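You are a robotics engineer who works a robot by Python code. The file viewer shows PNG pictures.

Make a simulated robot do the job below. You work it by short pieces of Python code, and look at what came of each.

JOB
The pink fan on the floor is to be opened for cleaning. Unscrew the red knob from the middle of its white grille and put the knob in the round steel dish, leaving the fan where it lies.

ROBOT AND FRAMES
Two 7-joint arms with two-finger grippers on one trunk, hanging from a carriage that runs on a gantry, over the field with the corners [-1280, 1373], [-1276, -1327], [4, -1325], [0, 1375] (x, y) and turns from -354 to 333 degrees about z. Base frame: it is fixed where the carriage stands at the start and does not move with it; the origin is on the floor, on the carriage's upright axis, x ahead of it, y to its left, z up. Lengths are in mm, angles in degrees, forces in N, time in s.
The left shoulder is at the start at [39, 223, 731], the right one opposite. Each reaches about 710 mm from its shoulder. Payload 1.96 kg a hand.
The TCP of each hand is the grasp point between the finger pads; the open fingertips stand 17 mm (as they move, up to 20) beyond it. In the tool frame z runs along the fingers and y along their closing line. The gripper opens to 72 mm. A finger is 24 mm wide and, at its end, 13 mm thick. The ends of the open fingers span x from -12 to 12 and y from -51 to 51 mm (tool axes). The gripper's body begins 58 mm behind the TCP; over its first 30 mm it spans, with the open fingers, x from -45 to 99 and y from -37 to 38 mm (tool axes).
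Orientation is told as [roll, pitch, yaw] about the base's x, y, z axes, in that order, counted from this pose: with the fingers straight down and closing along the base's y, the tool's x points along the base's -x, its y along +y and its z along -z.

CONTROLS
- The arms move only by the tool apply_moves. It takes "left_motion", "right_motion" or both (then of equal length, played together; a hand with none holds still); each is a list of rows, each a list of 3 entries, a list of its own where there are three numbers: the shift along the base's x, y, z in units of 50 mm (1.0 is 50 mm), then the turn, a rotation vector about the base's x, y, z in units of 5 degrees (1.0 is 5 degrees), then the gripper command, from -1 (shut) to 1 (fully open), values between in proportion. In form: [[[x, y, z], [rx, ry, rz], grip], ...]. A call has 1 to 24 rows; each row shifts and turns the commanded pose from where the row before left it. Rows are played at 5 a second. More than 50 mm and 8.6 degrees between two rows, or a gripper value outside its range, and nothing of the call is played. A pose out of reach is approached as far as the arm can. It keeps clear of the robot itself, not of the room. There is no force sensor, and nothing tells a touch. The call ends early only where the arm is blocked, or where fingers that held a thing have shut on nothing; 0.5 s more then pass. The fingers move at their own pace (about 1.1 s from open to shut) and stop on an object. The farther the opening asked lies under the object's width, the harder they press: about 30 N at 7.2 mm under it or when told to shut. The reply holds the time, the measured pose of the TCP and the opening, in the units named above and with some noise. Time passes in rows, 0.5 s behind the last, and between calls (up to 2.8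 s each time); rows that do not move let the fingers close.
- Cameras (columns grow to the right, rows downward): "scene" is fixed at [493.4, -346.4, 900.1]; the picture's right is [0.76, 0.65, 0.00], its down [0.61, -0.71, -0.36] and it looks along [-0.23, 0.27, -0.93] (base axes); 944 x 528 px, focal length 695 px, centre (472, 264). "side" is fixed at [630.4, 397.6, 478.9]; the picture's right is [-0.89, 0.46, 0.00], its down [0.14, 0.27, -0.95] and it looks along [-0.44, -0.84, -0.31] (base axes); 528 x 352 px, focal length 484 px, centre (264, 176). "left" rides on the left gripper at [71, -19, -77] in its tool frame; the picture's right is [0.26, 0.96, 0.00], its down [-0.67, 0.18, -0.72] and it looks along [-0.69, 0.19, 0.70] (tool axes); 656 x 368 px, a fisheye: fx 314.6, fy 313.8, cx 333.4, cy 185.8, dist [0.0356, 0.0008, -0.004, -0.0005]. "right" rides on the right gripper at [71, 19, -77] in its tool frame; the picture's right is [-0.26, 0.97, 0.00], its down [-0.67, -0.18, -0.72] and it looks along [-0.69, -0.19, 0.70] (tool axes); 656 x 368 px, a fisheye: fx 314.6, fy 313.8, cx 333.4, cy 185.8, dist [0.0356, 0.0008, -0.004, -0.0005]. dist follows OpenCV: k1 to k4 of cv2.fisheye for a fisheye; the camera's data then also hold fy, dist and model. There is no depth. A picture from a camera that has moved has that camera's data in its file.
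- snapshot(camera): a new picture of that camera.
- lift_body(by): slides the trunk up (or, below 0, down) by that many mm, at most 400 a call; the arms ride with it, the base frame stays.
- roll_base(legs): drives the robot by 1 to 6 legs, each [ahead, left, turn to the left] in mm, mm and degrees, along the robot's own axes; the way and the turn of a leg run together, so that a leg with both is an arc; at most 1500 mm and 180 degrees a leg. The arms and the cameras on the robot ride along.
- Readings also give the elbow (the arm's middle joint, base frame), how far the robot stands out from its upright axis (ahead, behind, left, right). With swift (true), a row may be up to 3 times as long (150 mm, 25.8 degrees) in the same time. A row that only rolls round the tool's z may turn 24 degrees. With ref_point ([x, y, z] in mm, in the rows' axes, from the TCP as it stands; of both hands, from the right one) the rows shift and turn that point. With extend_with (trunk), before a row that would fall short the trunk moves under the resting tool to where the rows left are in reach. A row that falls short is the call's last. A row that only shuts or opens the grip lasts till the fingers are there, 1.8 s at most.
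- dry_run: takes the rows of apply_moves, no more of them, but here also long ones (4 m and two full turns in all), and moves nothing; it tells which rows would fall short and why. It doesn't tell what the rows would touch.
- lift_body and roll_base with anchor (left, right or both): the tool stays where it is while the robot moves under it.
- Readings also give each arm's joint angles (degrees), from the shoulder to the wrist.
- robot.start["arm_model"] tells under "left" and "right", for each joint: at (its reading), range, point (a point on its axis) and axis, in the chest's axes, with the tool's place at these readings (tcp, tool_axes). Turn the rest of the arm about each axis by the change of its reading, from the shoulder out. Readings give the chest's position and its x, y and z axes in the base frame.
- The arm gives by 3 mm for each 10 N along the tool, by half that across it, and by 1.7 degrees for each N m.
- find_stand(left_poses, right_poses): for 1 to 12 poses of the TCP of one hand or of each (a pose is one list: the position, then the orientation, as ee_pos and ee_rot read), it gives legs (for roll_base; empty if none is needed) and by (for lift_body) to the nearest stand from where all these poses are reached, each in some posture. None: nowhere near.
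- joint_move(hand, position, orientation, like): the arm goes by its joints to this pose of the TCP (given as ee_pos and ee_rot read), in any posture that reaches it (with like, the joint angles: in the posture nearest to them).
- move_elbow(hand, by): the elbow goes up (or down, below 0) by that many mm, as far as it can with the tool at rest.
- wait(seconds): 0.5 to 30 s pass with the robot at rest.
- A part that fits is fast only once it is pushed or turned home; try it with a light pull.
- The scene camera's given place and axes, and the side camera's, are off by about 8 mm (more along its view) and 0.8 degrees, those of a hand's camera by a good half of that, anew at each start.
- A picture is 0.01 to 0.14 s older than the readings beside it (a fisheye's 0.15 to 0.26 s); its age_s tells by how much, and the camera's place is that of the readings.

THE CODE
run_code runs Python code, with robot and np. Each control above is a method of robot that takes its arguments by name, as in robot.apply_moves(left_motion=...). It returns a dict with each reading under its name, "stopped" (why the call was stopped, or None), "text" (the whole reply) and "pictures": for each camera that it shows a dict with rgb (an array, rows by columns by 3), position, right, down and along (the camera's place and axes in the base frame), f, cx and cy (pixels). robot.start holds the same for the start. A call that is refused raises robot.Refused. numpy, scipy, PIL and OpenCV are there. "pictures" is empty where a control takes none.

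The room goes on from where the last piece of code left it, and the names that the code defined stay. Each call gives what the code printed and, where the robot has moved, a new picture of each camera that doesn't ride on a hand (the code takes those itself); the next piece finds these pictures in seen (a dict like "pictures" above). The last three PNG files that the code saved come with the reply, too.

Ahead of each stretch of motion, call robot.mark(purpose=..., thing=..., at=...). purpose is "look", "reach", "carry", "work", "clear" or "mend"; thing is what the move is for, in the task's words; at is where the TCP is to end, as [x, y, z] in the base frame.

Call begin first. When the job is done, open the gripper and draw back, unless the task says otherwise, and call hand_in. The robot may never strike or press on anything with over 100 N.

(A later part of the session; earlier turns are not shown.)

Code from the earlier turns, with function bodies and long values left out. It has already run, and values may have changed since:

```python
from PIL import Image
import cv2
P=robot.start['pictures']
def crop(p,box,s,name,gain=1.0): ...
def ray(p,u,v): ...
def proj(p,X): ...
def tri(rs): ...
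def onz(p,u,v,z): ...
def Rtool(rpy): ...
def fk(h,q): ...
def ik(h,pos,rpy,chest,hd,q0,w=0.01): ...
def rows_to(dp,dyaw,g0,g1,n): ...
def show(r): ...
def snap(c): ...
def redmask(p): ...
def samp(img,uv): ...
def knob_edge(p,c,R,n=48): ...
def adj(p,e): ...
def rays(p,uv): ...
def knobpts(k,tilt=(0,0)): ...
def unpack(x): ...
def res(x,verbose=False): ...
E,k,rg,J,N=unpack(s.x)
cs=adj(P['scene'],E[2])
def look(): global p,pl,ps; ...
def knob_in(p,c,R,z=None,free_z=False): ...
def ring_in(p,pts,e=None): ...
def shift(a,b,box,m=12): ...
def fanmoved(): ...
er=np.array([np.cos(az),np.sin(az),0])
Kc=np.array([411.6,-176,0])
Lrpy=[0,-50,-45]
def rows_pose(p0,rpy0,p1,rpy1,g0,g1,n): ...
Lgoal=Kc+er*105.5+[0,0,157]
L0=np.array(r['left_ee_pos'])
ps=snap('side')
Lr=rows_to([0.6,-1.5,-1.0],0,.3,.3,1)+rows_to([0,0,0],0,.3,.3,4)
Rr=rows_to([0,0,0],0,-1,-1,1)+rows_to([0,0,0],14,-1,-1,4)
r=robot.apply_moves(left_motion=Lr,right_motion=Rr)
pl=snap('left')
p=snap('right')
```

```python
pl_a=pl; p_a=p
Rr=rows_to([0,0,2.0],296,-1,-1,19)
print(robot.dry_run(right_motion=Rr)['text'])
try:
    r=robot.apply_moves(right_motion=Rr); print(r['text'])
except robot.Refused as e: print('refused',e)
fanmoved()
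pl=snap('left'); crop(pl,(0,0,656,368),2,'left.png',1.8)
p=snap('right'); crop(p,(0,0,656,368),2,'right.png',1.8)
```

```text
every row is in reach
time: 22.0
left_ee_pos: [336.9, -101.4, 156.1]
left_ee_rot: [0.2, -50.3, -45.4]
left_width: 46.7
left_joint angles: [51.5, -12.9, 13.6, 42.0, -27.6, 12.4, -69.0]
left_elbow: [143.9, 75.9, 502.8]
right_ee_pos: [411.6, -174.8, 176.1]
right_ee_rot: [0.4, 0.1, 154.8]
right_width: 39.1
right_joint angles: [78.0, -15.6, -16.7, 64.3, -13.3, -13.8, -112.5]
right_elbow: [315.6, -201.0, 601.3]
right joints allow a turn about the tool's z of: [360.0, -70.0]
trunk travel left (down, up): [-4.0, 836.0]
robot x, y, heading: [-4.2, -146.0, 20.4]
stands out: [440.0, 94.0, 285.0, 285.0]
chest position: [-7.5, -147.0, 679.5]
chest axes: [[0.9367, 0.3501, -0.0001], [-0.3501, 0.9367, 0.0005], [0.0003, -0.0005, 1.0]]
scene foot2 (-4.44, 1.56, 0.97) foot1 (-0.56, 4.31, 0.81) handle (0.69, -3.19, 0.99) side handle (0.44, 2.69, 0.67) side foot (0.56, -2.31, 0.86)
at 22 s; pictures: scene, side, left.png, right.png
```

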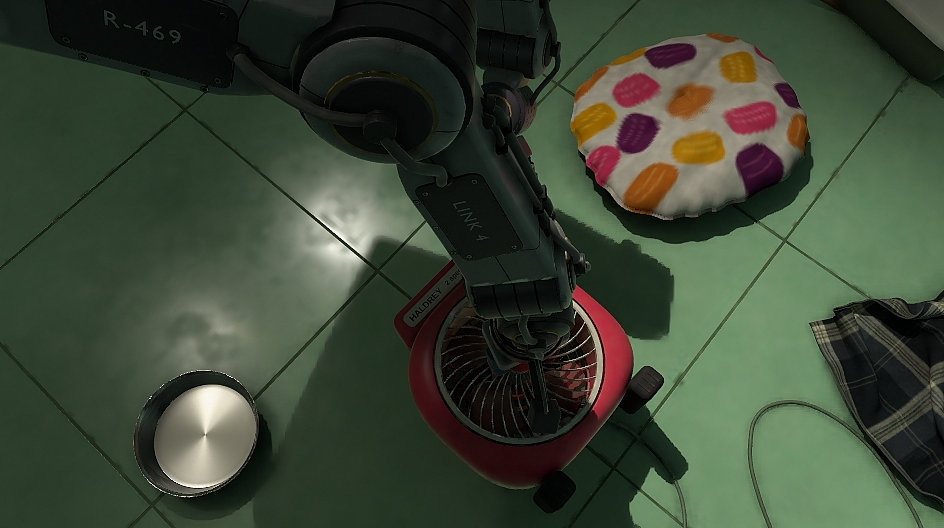

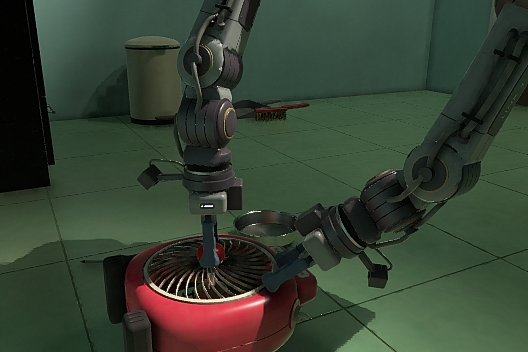

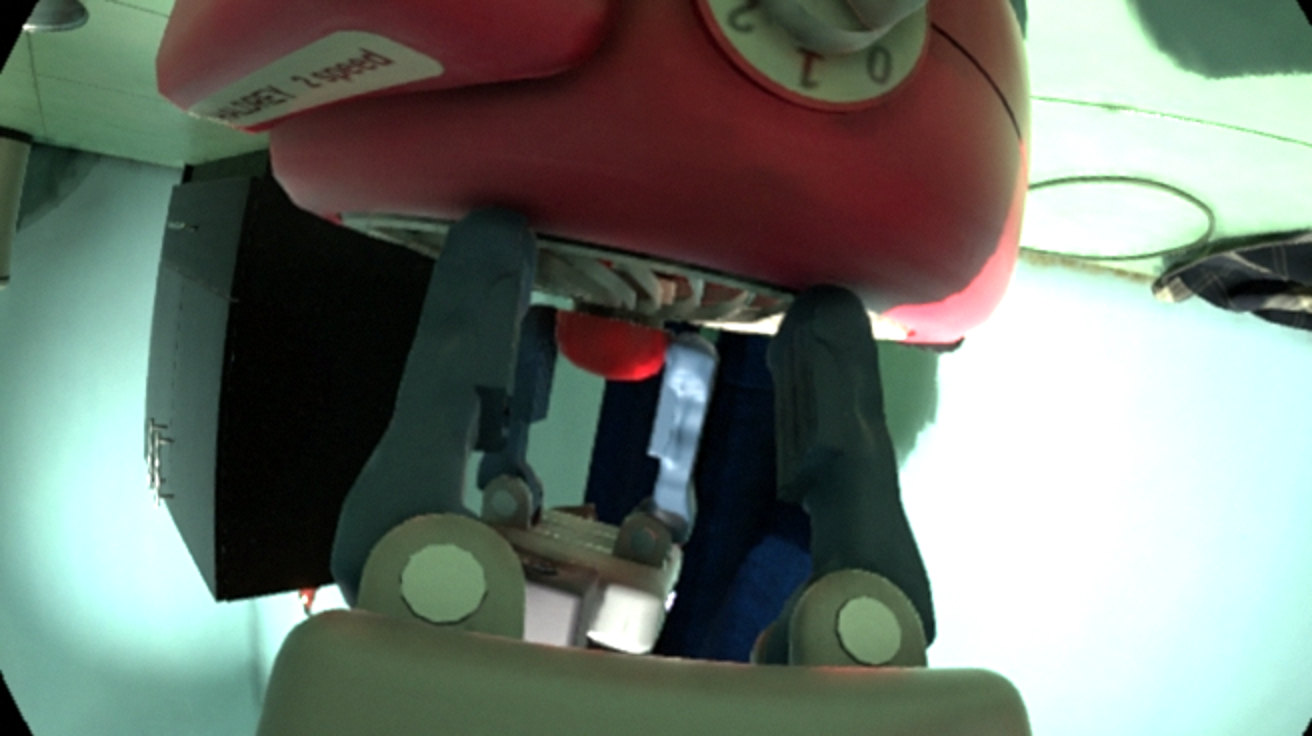

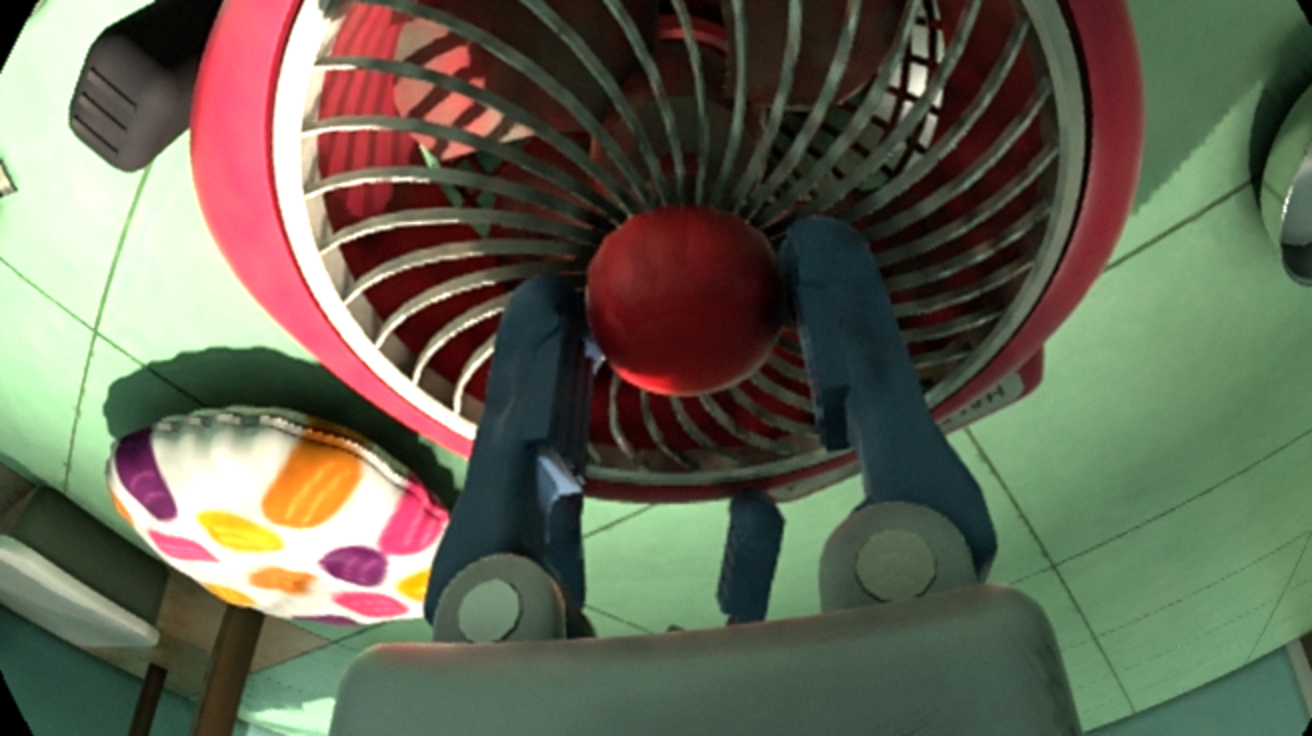

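```python
pl_b=pl
Rr=rows_to([0,0,4.5],50,-1,-1,4)
print(robot.dry_run(right_motion=Rr)['text'])
r=robot.apply_moves(right_motion=Rr); show(r); print(r['left_ee_pos'])
fanmoved()
pl=snap('left'); p=snap('right'); crop(p,(0,0,656,368),2,'right.png',1.8)
def strip(pls):
    t=[cv2.resize(np.clip(q['rgb'][125:215,250:380][::-1,::-1]*2.0,0,255).astype(np.uint8),None,fx=5,fy=5,interpolation=cv2.INTER_CUBIC) for q in pls]
    if len(t)%2: t.append(t[0]*0)
    Image.fromarray(np.vstack([np.hstack(t[i:i+2]) for i in range(0,len(t),2)])).save('left.png')
pl_c=pl; strip([pl_b,pl_c])
```

```text
every row is in reach
t 23.4 stopped None pos [410.3, -174.4, 176.4] rot [0.5, -0.2, -155.4] w 39.1 q [76.2, -19.8, -26.4, 63.6, -21.1, -12.1, -154.3] chest [-7.8, -147.2, 679.7]
[336.9, -102.1, 156.9]
scene foot2 (-5.56, 1.69, 0.97) foot1 (-1.19, 5.44, 0.81) handle (0.69, -3.56, 0.98) side handle (0.44, 3.19, 0.68) side foot (0.81, -2.69, 0.85)
at 23 s; pictures: scene, side, right.png, left.png
```

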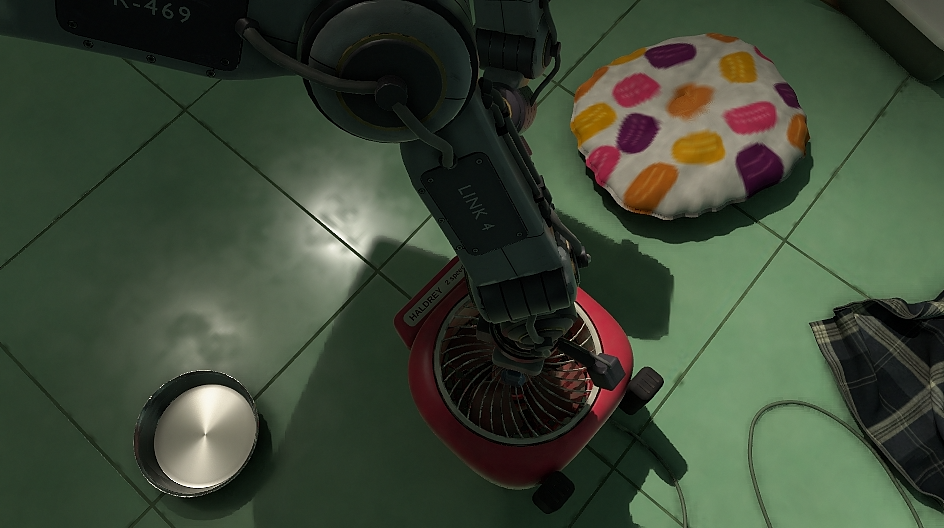

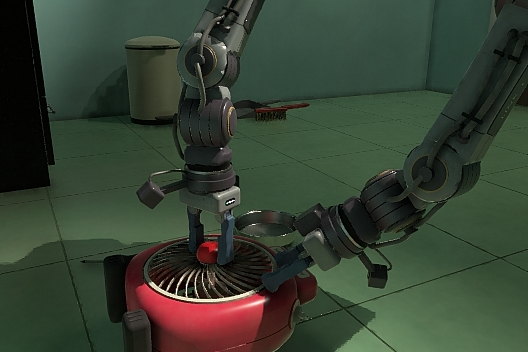

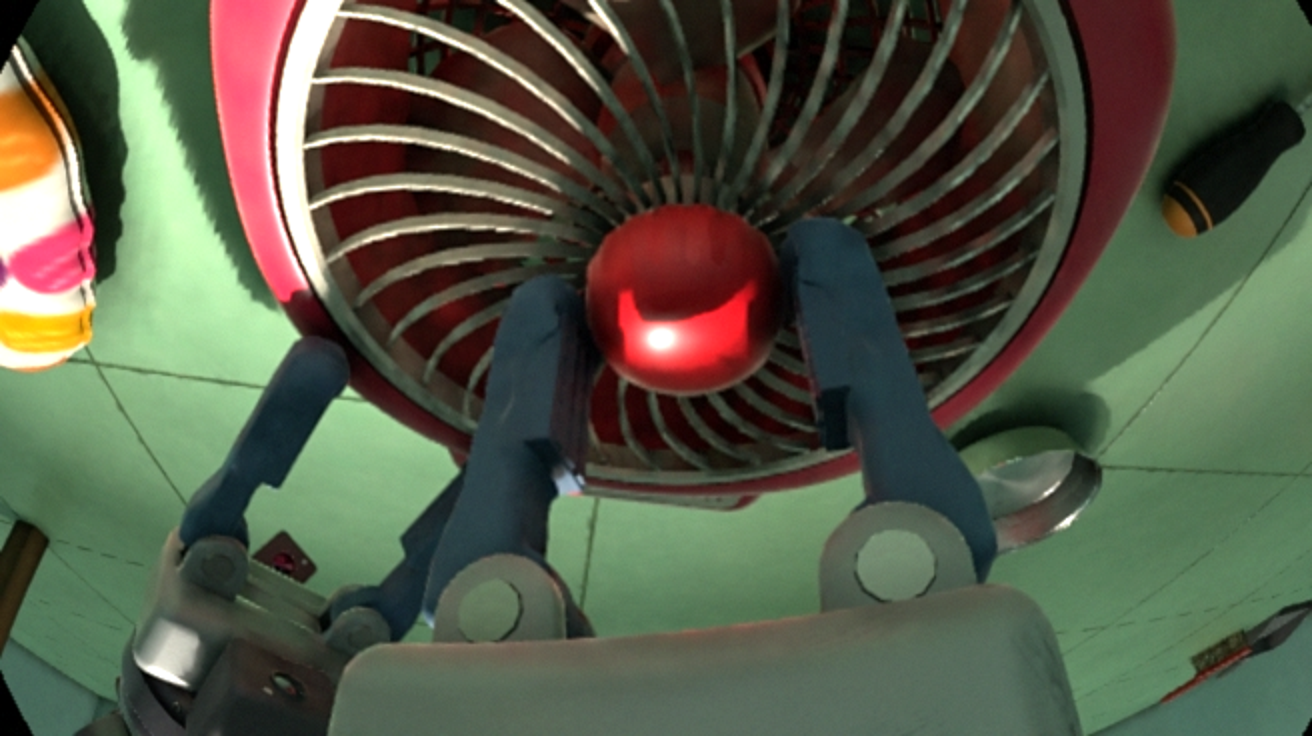

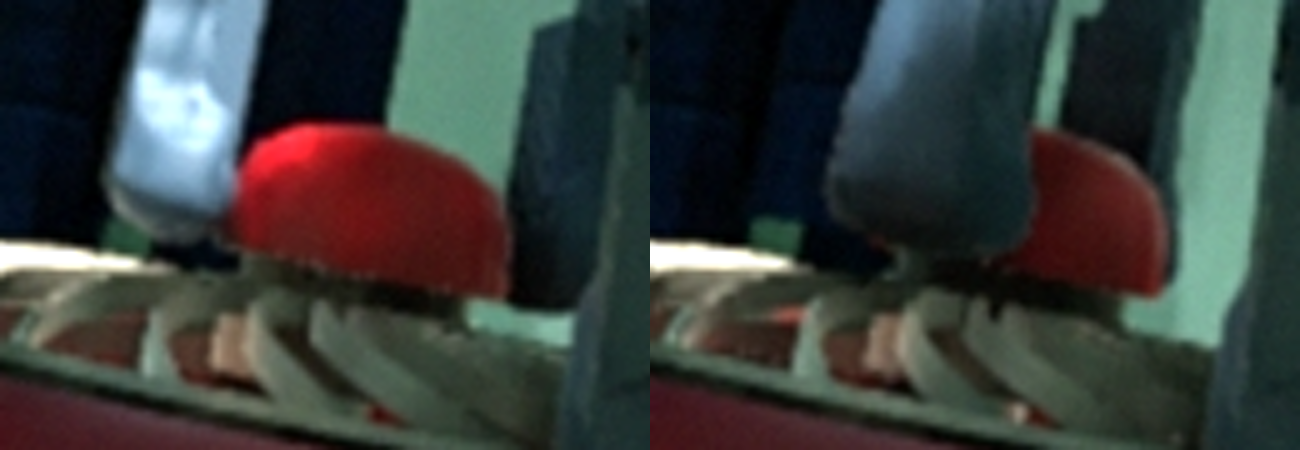

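```python
robot.mark(purpose='work',thing='red knob',at=[411.5,-175,176])
Rr=[[[0,0,-2.8/50],[0,0,0],0.1],[[0,0,0],[0,0,0],0.5]]+rows_to([-0.8,0.6,0],-360,.5,.5,16)
print(robot.dry_run(right_motion=Rr)['text'])
r=robot.apply_moves(right_motion=Rr); show(r); print(r['left_ee_pos'])
fanmoved()
pl=snap('left'); p=snap('right'); crop(p,(0,0,656,368),2,'right.png',1.8); pl_d=pl; strip([pl_c,pl_d])
print(knob_in(p,(684/2,300/2),48.5,z=k[2]+3.3),knob_in(p,(684/2,300/2),48.5,free_z=True))
```

```text
every row is in reach
t 27.9 stopped None pos [410.1, -174.4, 176.0] rot [-0.1, -0.1, -155.4] w 53.4 q [53.9, 18.9, 87.8, 52.4, 57.2, 17.7, 114.8] chest [-7.7, -147.9, 680.6]
[337.6, -101.4, 156.5]
scene foot2 (-4.94, 1.31, 0.96) foot1 (-0.56, 4.44, 0.81) handle (-3.44, -12.31, 0.36) side handle (0.56, 4.19, 0.66) side foot (0.81, -3.69, 0.84)
(array([ 409.06, -174.84,  152.72]), np.float64(0.9031917464452225)) (array([ 408.77, -174.89,  155.57]), np.float64(0.8917437140152773))
at 28 s; pictures: scene, side, right.png, left.png
```

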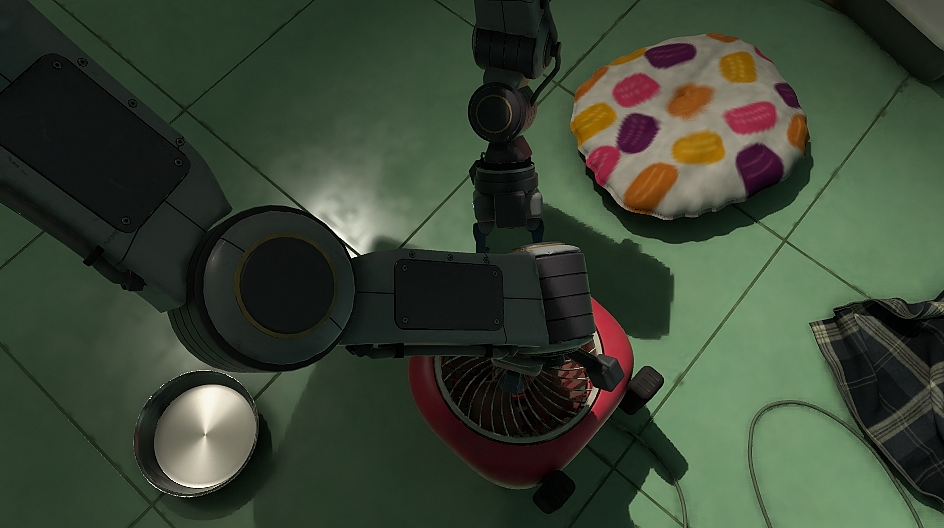

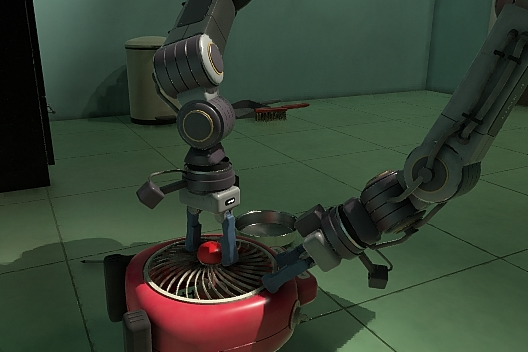

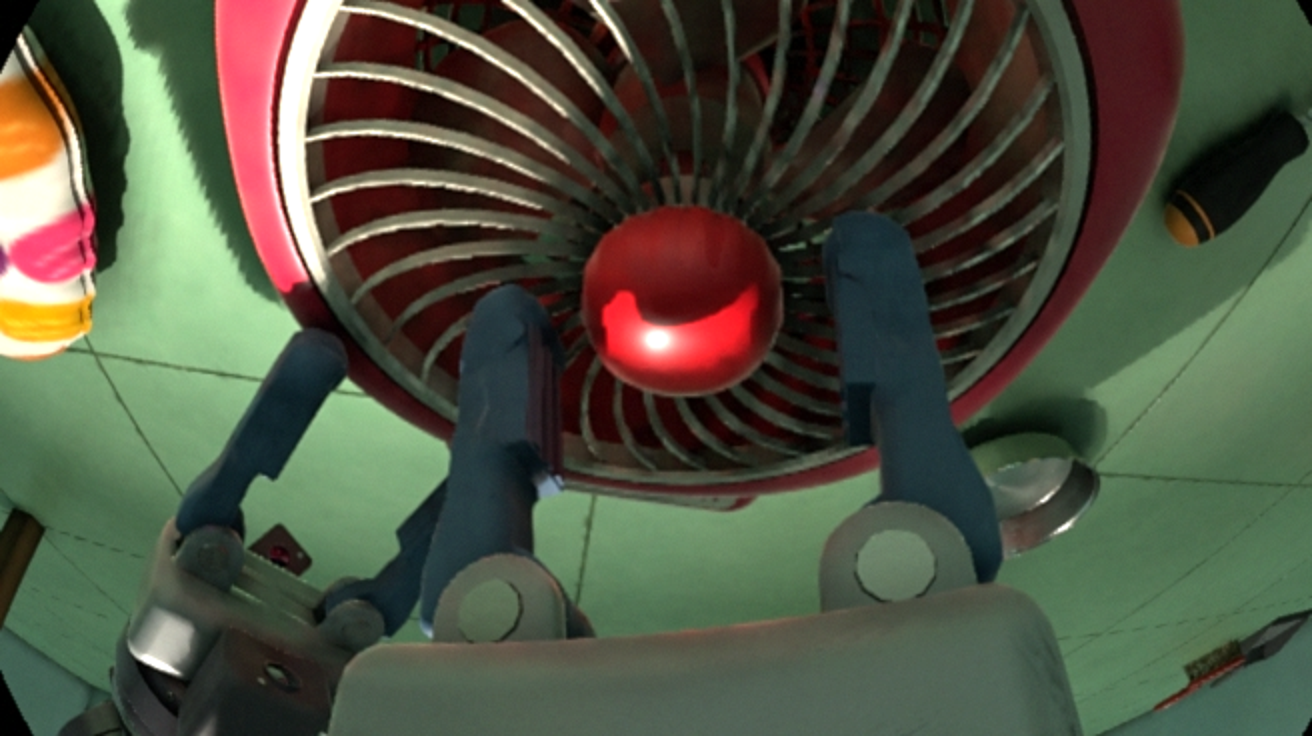

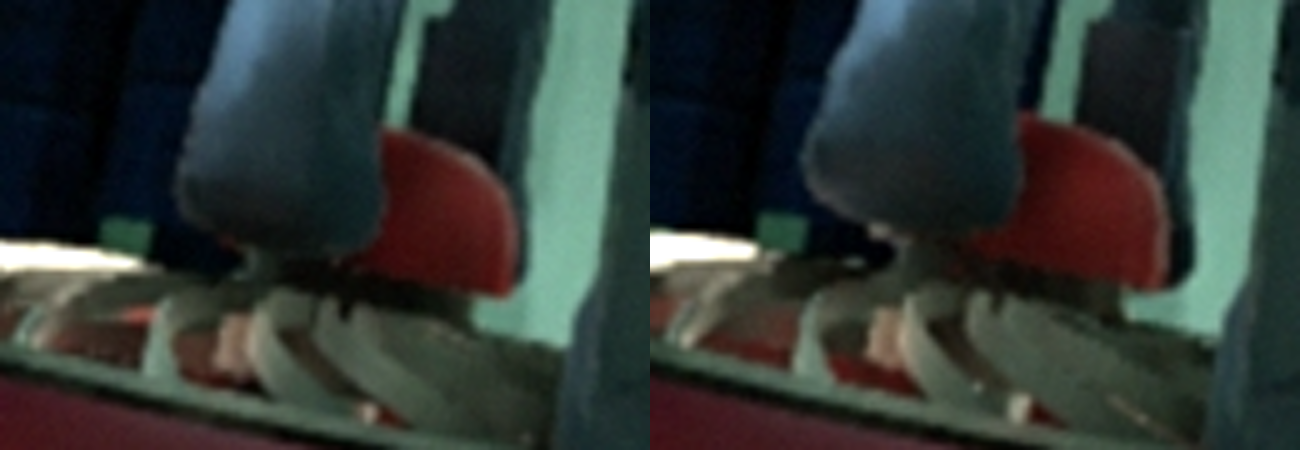

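```python
robot.mark(purpose='work',thing='red knob',at=[410,-174.5,181])
Rr=[[[-0.4/50,0,0],[0,0,0],0.3],[[0,0,0],[0,0,0],-1]]+rows_to([0,0,2.7],306,-1,-1,17)+rows_to([0,0,3.2],54,-1,-1,3)
print(robot.dry_run(right_motion=Rr)['text'])
r=robot.apply_moves(right_motion=Rr); show(r); print(r['left_ee_pos'], [l for l in r['text'].split('\n') if 'allow' in l])
fanmoved()
pl=snap('left'); p=snap('right'); crop(p,(0,0,656,368),2,'right.png',1.8); pl_e=pl; strip([pl_d,pl_e])
```

```text
every row is in reach
t 33.6 stopped None pos [410.4, -175.5, 182.1] rot [-0.1, -0.1, -155.6] w 38.9 q [78.3, -19.4, -23.8, 66.5, -20.0, -11.2, -156.1] chest [-6.9, -146.5, 681.8]
[337.7, -102.4, 156.3] ["right joints allow a turn about the tool's z of: [360.0, -20.0]"]
scene foot2 (-8.31, 1.56, 0.95) foot1 (-1.56, 6.44, 0.8) handle (1.06, -5.31, 0.97) side handle (0.69, 4.56, 0.66) side foot (1.56, -5.44, 0.81)
at 34 s; pictures: scene, side, right.png, left.png
```

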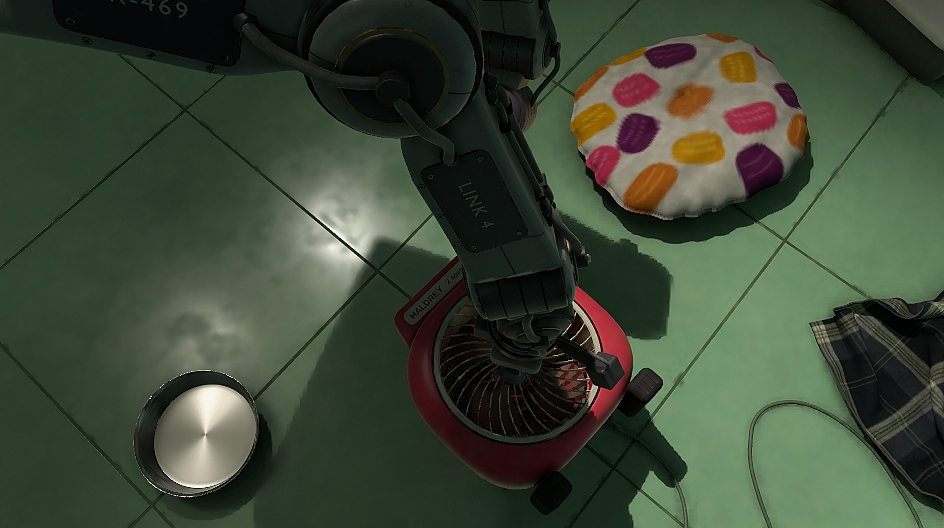

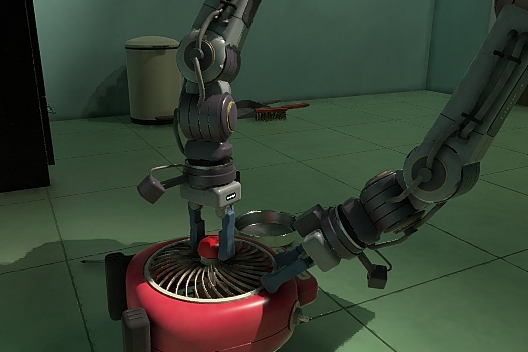

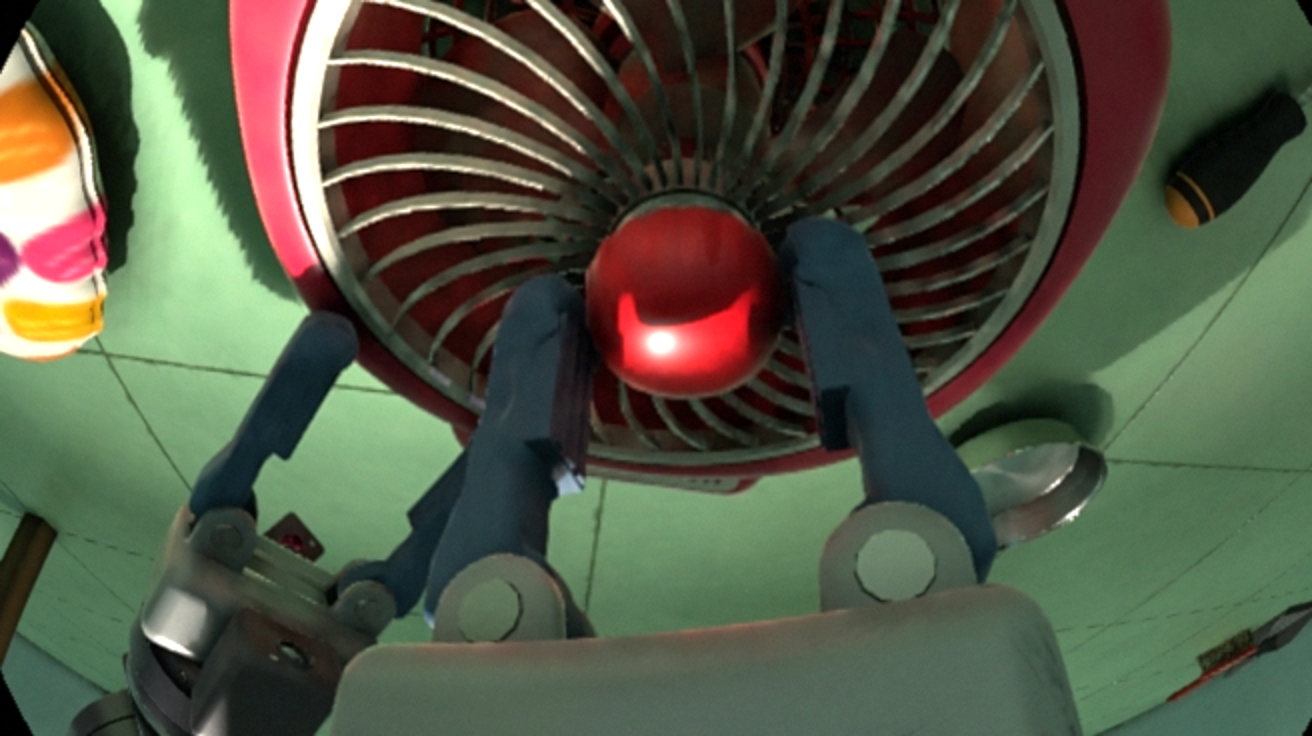

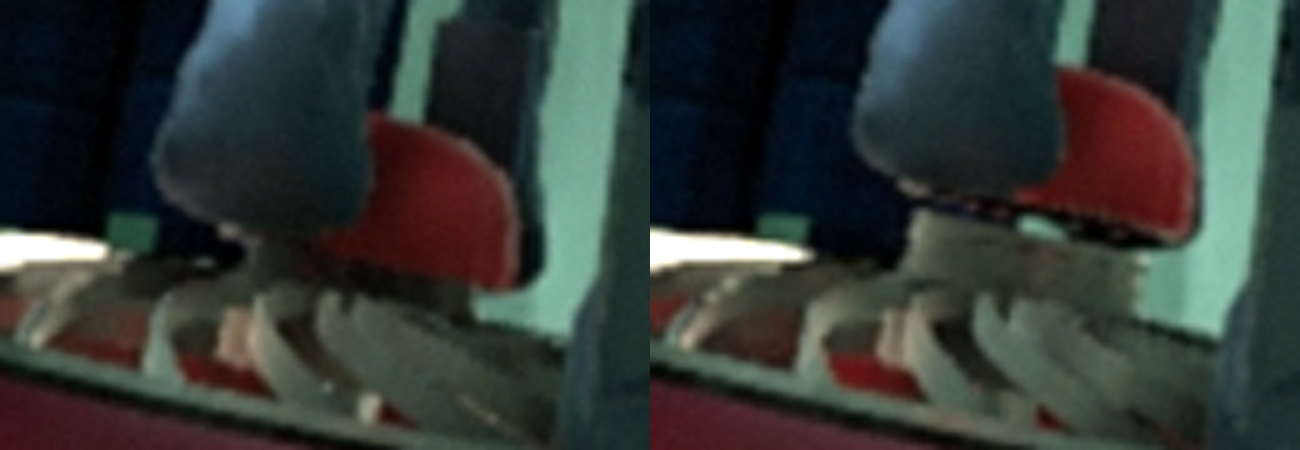

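```python
from scipy.interpolate import PchipInterpolator
D=np.array([160,-477.5]); T0=np.array(r['right_ee_pos'])
robot.mark(purpose='carry',thing='red knob',at=[160,-477.5,23])
sfrac=[0,0,0.01,0.05,0.13,0.23,0.34,0.45,0.56,0.67,0.77,0.86,0.93,0.98,1.0]
zs=[T0[2],190,203,214,220,221,218,210,196,178,157,135,113,94,78]
pts=np.array([np.r_[T0[:2]+(D-T0[:2])*s,z] for s,z in zip(sfrac,zs)])
yw=[0,0,-3,-5,-6,-6,-6,-6,-6,-6,-6,-5,-3,-2]
Rr=[[list(d/50),[0,0,y/5],-1] for d,y in zip(np.diff(pts,axis=0),yw)]
lz=[1,2,3,6,12,18,20,18,12,6,0,0,0,0]; lo=[0,0,0,1,5,10,14,14,10,5,0,0,0,0]
Lr=[[list((er*o+[0,0,z])/50),[0,0,0],min(1,0.3+max(0,i-3)*0.14)] for i,(o,z) in enumerate(zip(lo,lz))]
print(np.linalg.norm(np.diff(pts,axis=0),axis=1))
t=robot.dry_run(right_motion=Rr+rows_to([0,0,-57],0,-1,-1,2),left_motion=Lr+rows_to([0,0,0],0,1,1,2))['text'];print(t)
if t.startswith('every'):
    r=robot.apply_moves(right_motion=Rr,left_motion=Lr); show(r); print(r['left_ee_pos'])
    fanmoved()
    p=snap('right'); crop(p,(0,0,656,368),2,'right.png',1.5)
    ps=snap('side'); crop(ps,(90,130,330,352),5,'b.png',2)
```

```text
[ 7.9  13.58 19.16 31.95 39.24 43.26 43.89 45.37 46.76 44.5  41.6  35.19
 27.31 17.82]
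every row is in reach
t 37.8 stopped None pos [159.7, -475.9, 78.9] rot [-0.1, -0.1, 144.3] w 38.9 q [40.4, 19.9, -11.4, 75.0, -27.2, 32.7, -143.5] chest [-6.3, -146.9, 680.3]
[295.6, -58.0, 253.7]
scene foot2 (-4.44, 5.19, 0.96) foot1 (-0.31, 7.44, 0.81) handle (0.69, -0.06, 0.99) side handle (-2.31, 0.06, 0.98) side foot (-1.31, -1.31, 0.83)
at 38 s; pictures: scene, side, right.png, b.png
```

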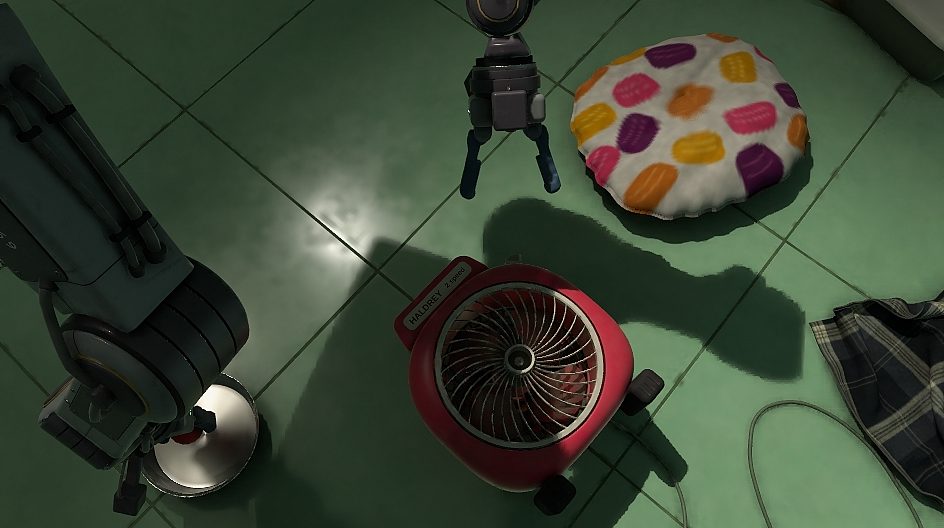

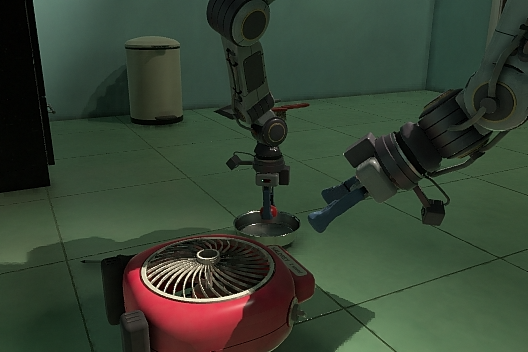

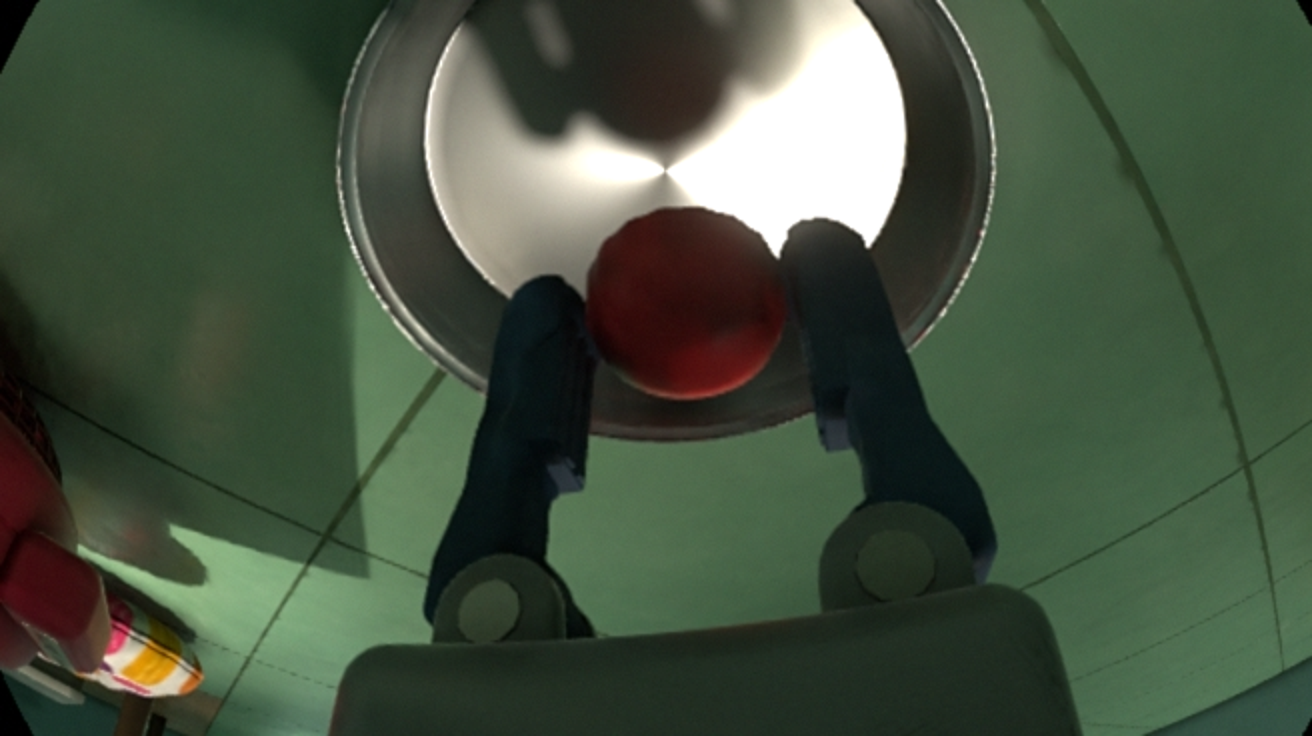

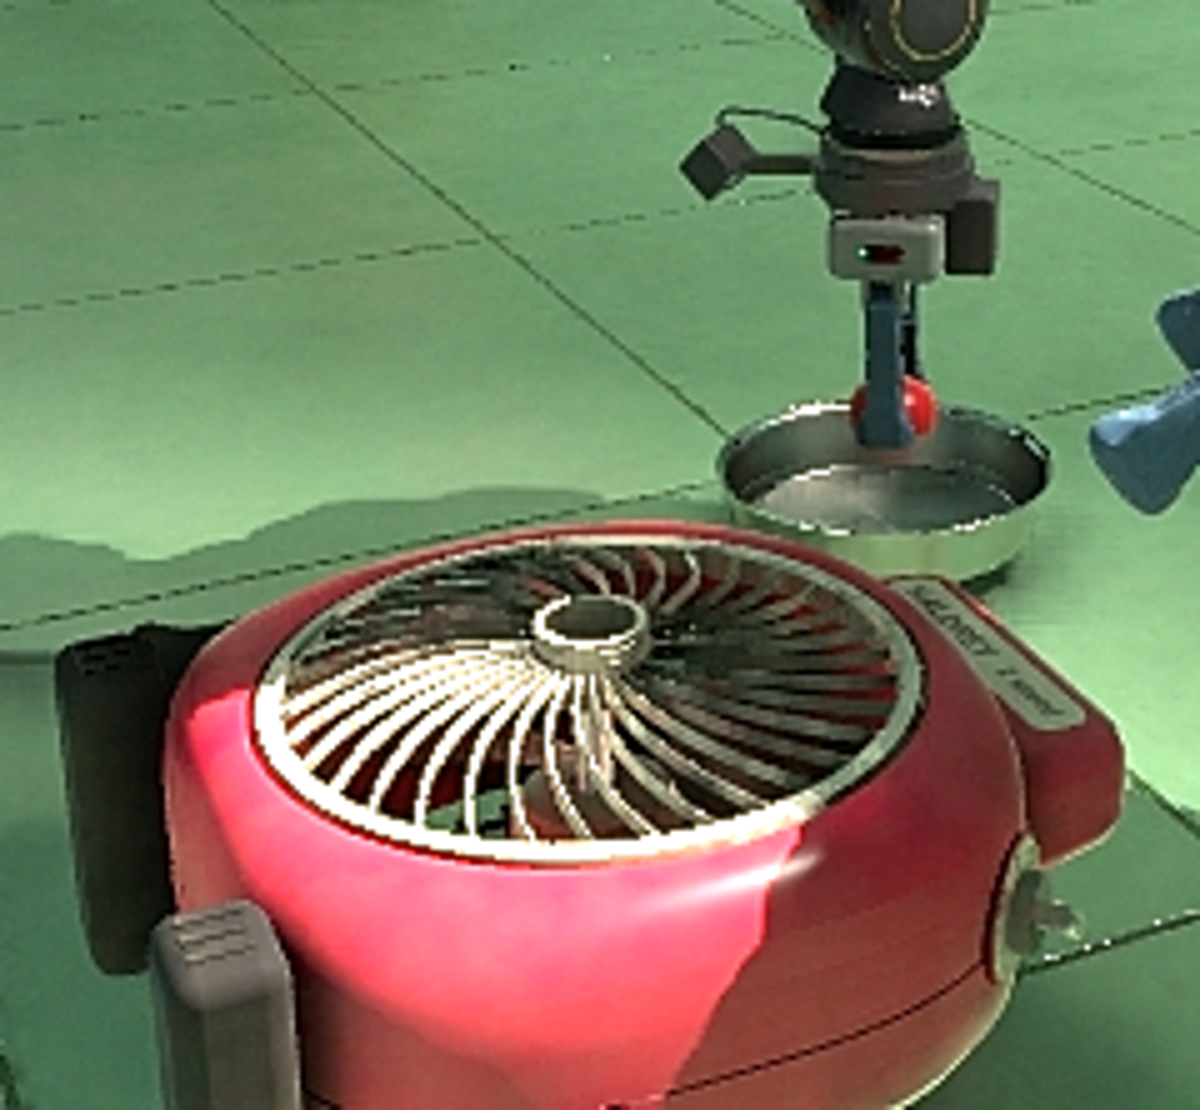

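```python
X,e=tri([ray(cs,205.3,434.3),ray(adj(p,E[0]),666/2,171/2)]); print('dish floor',X,e)
kb=knob_in(p,(686/2,302/2),48.5,free_z=True)[0]; print('knob foot',kb)
zf=float(np.clip(X[2],1.5,6)); dz=zf+20.5-r['right_ee_pos'][2]; print(dz)
Rr=[[[0,0,dz*f/50],[0,0,0],-1] for f in(.25,.3,.22,.13,.07,.03)]
r=robot.apply_moves(right_motion=Rr); show(r)
p=snap('right'); crop(p,(0,0,656,368),2,'right.png',1.5)
```

```text
dish floor [ 161.99 -475.4    13.66] [np.float64(0.5537343209555786), np.float64(0.5537343209555212)]
knob foot [ 156.43 -475.5    59.82]
-52.400000000000006
t 39.4 stopped None pos [158.4, -477.4, 33.7] rot [-0.1, -0.4, 144.3] w 38.9 q [29.2, 18.8, -7.5, 54.6, -22.4, 24.3, -136.1] chest [-5.8, -147.0, 680.7]
at 39 s; pictures: scene, side, right.png
```

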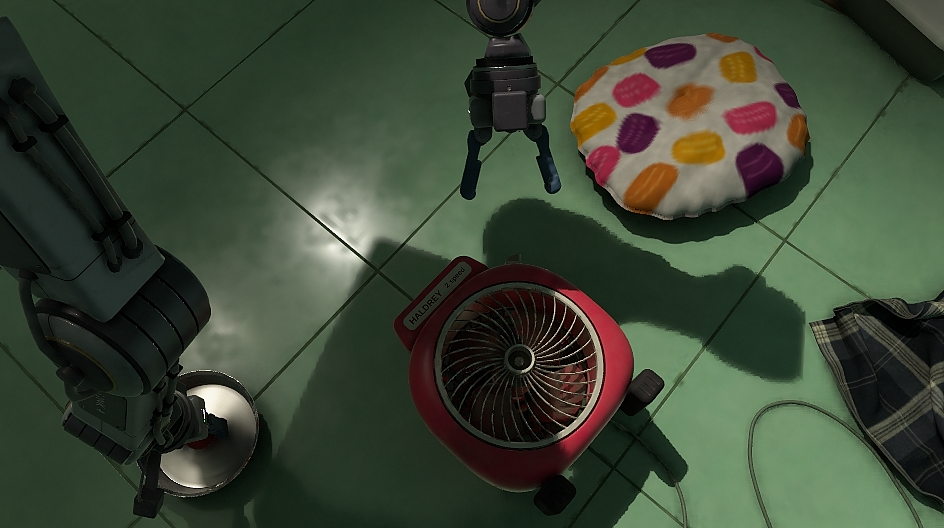

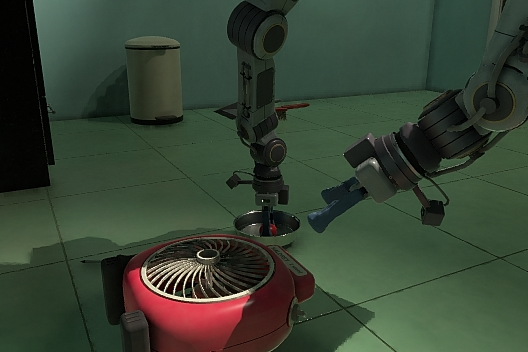

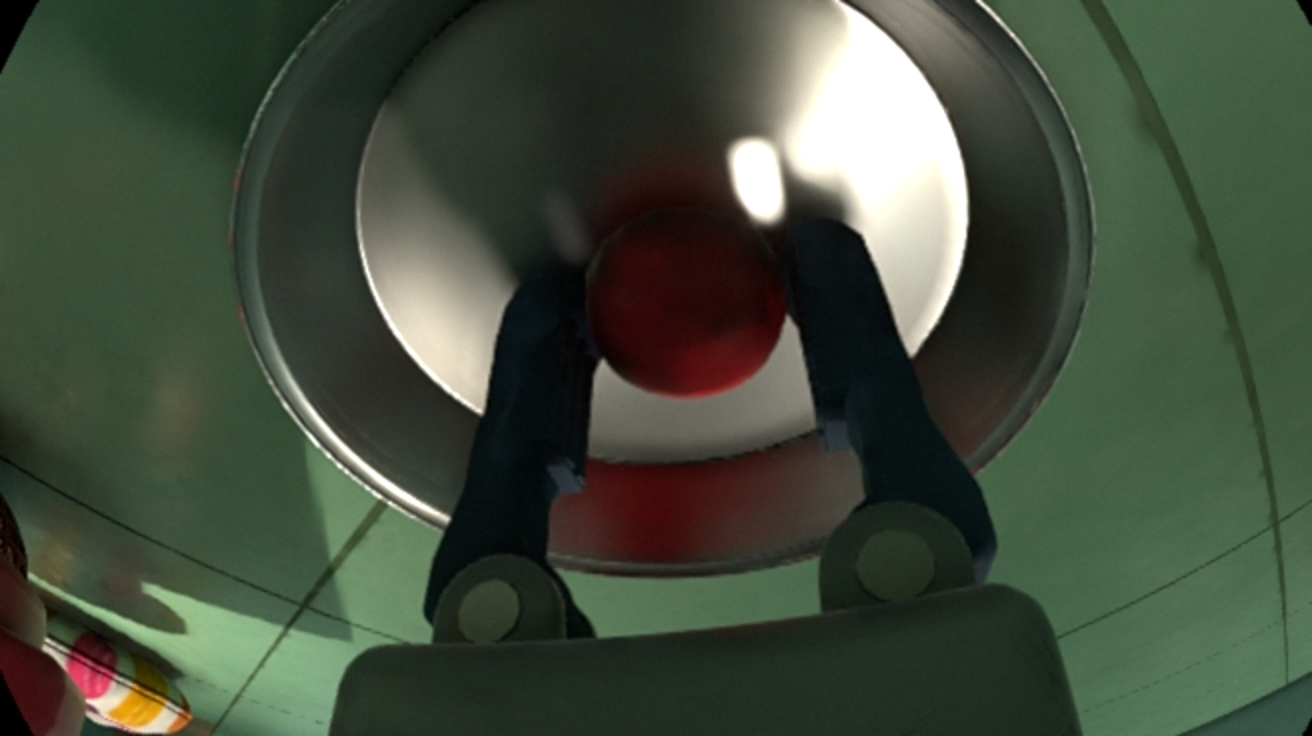

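```python
robot.mark(purpose='clear',thing='red knob',at=[159,-477,165])
Rr=[[[0,0,4/50],[0,0,0],-1],[[0,0,3/50],[0,0,0],-1],[[0,0,0],[0,0,0],0.5]]+[[[0,0,z/50],[0,0,0],g] for z,g in[(8,.5),(22,.6),(35,.8),(38,1),(28,1)]]
r=robot.apply_moves(right_motion=Rr); show(r)
p=snap('right'); crop(p,(0,0,656,368),2,'right.png',1.5)
ps=snap('side'); crop(ps,(90,130,330,352),5,'b.png',2)
sc=snap('scene')
Image.fromarray(cv2.resize(np.clip((sc['rgb'].astype(float)+P['scene']['rgb'])*0.8,0,255).astype(np.uint8)[200:,100:720],None,fx=2,fy=2,interpolation=cv2.INTER_CUBIC)).save('a.png')
fanmoved(); print('dish',shift(P['side'],ps,(228,205,305,240)))
```

```text
t 42.1 stopped None pos [157.5, -475.8, 162.0] rot [0.0, 0.1, 144.5] w 71.7 q [53.9, 18.2, -23.7, 101.3, -42.2, 42.9, -155.2] chest [-7.0, -147.2, 680.0]
scene foot2 (-4.31, 5.06, 0.96) foot1 (-0.31, 7.44, 0.81) handle (0.69, -0.06, 0.99) side handle (-2.31, 0.06, 0.98) side foot (-1.31, -1.31, 0.83)
dish (-0.06, 0.06, 0.81)
at 42 s; pictures: scene, side, right.png, b.png, a.png
```

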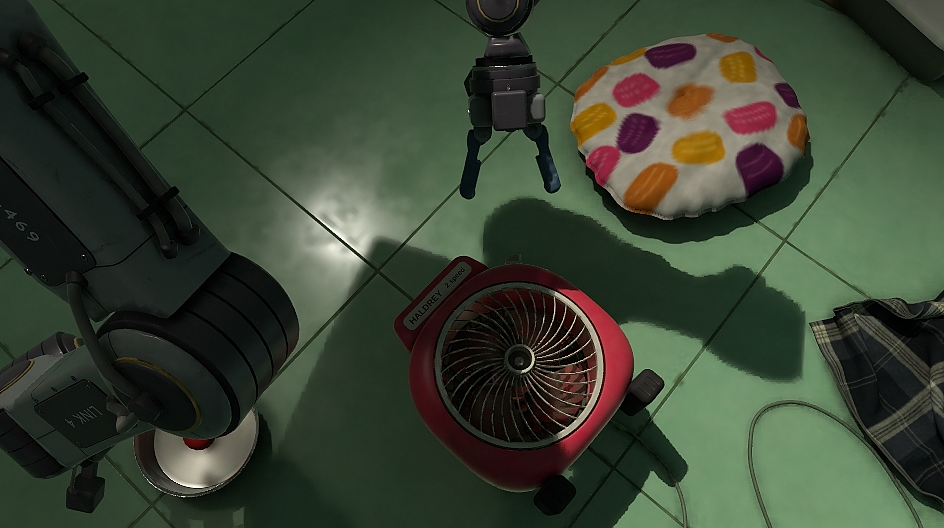

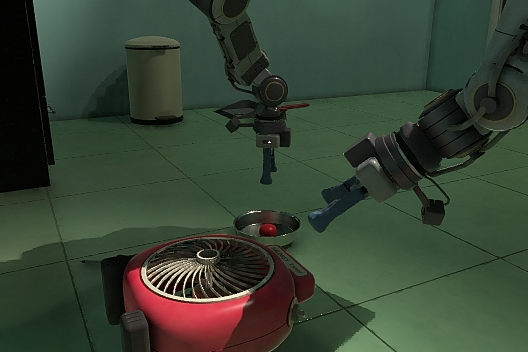

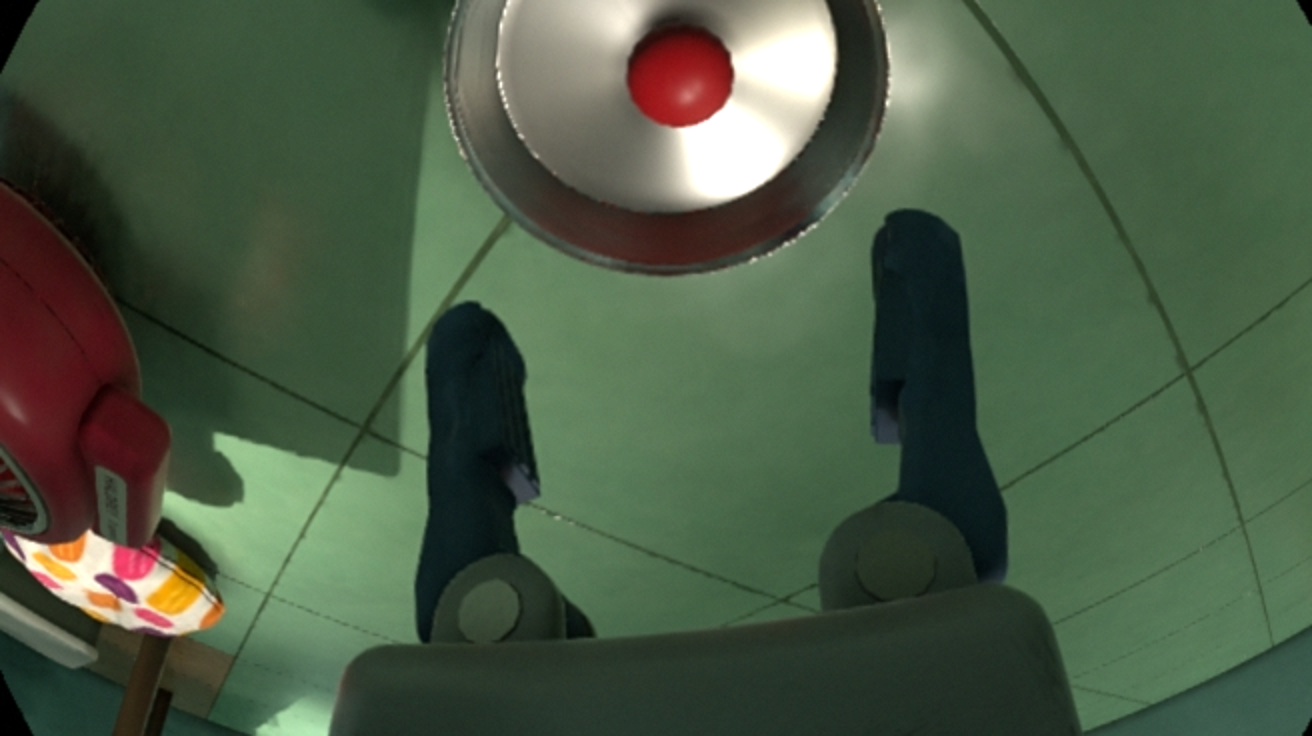

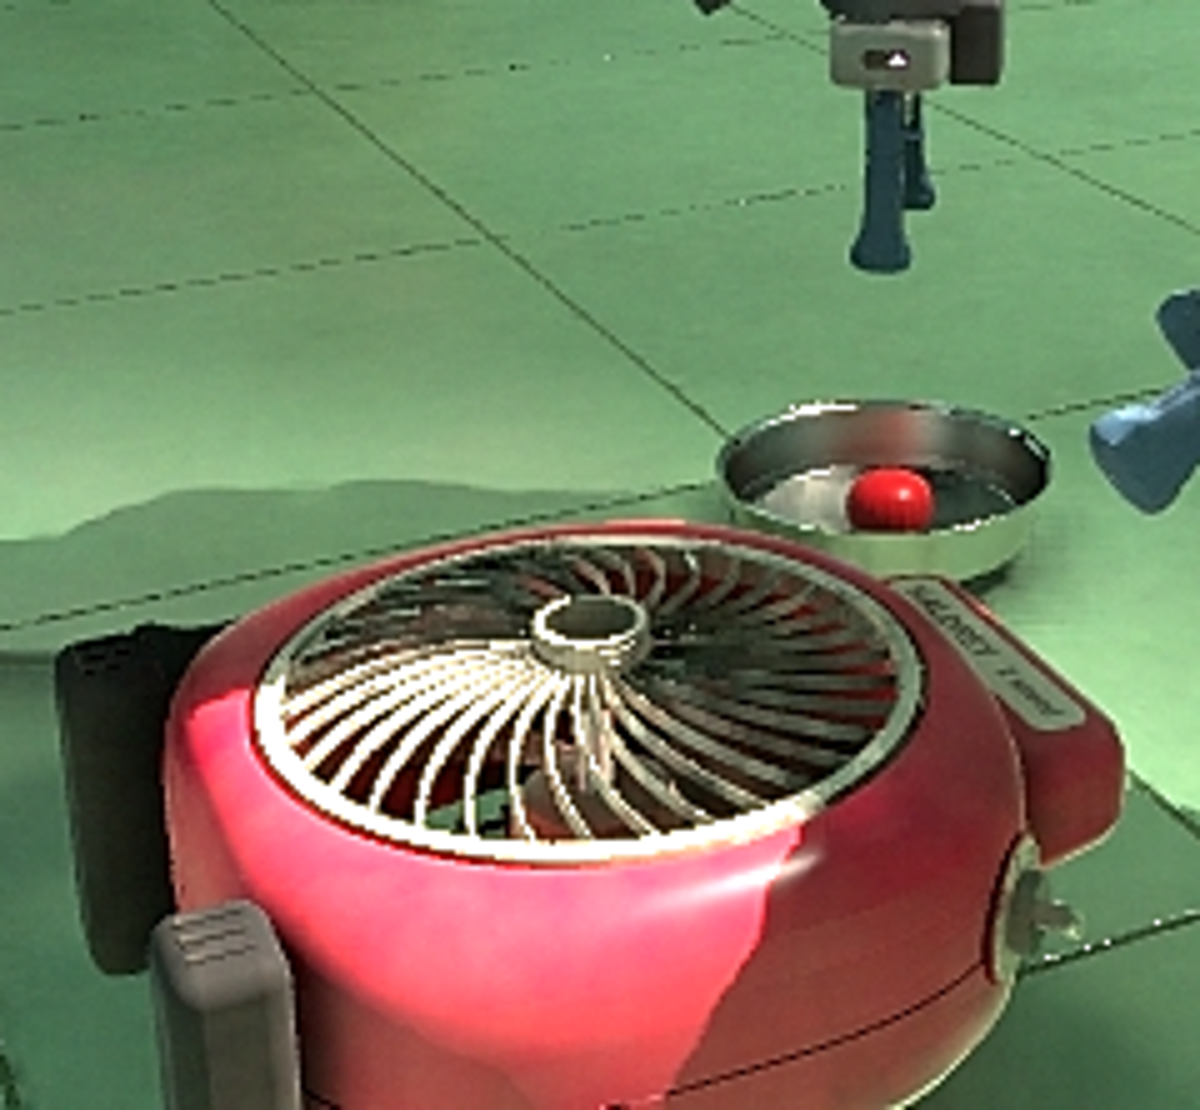

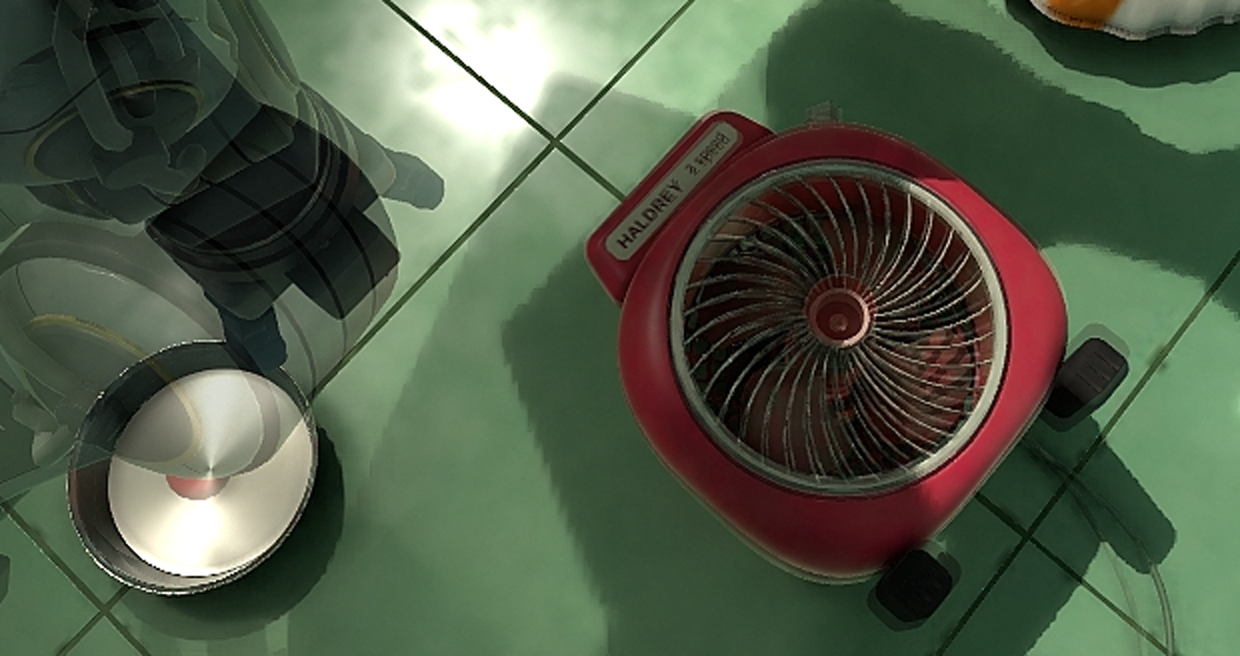

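Request:
hand_in()

```text
Handed in.
```

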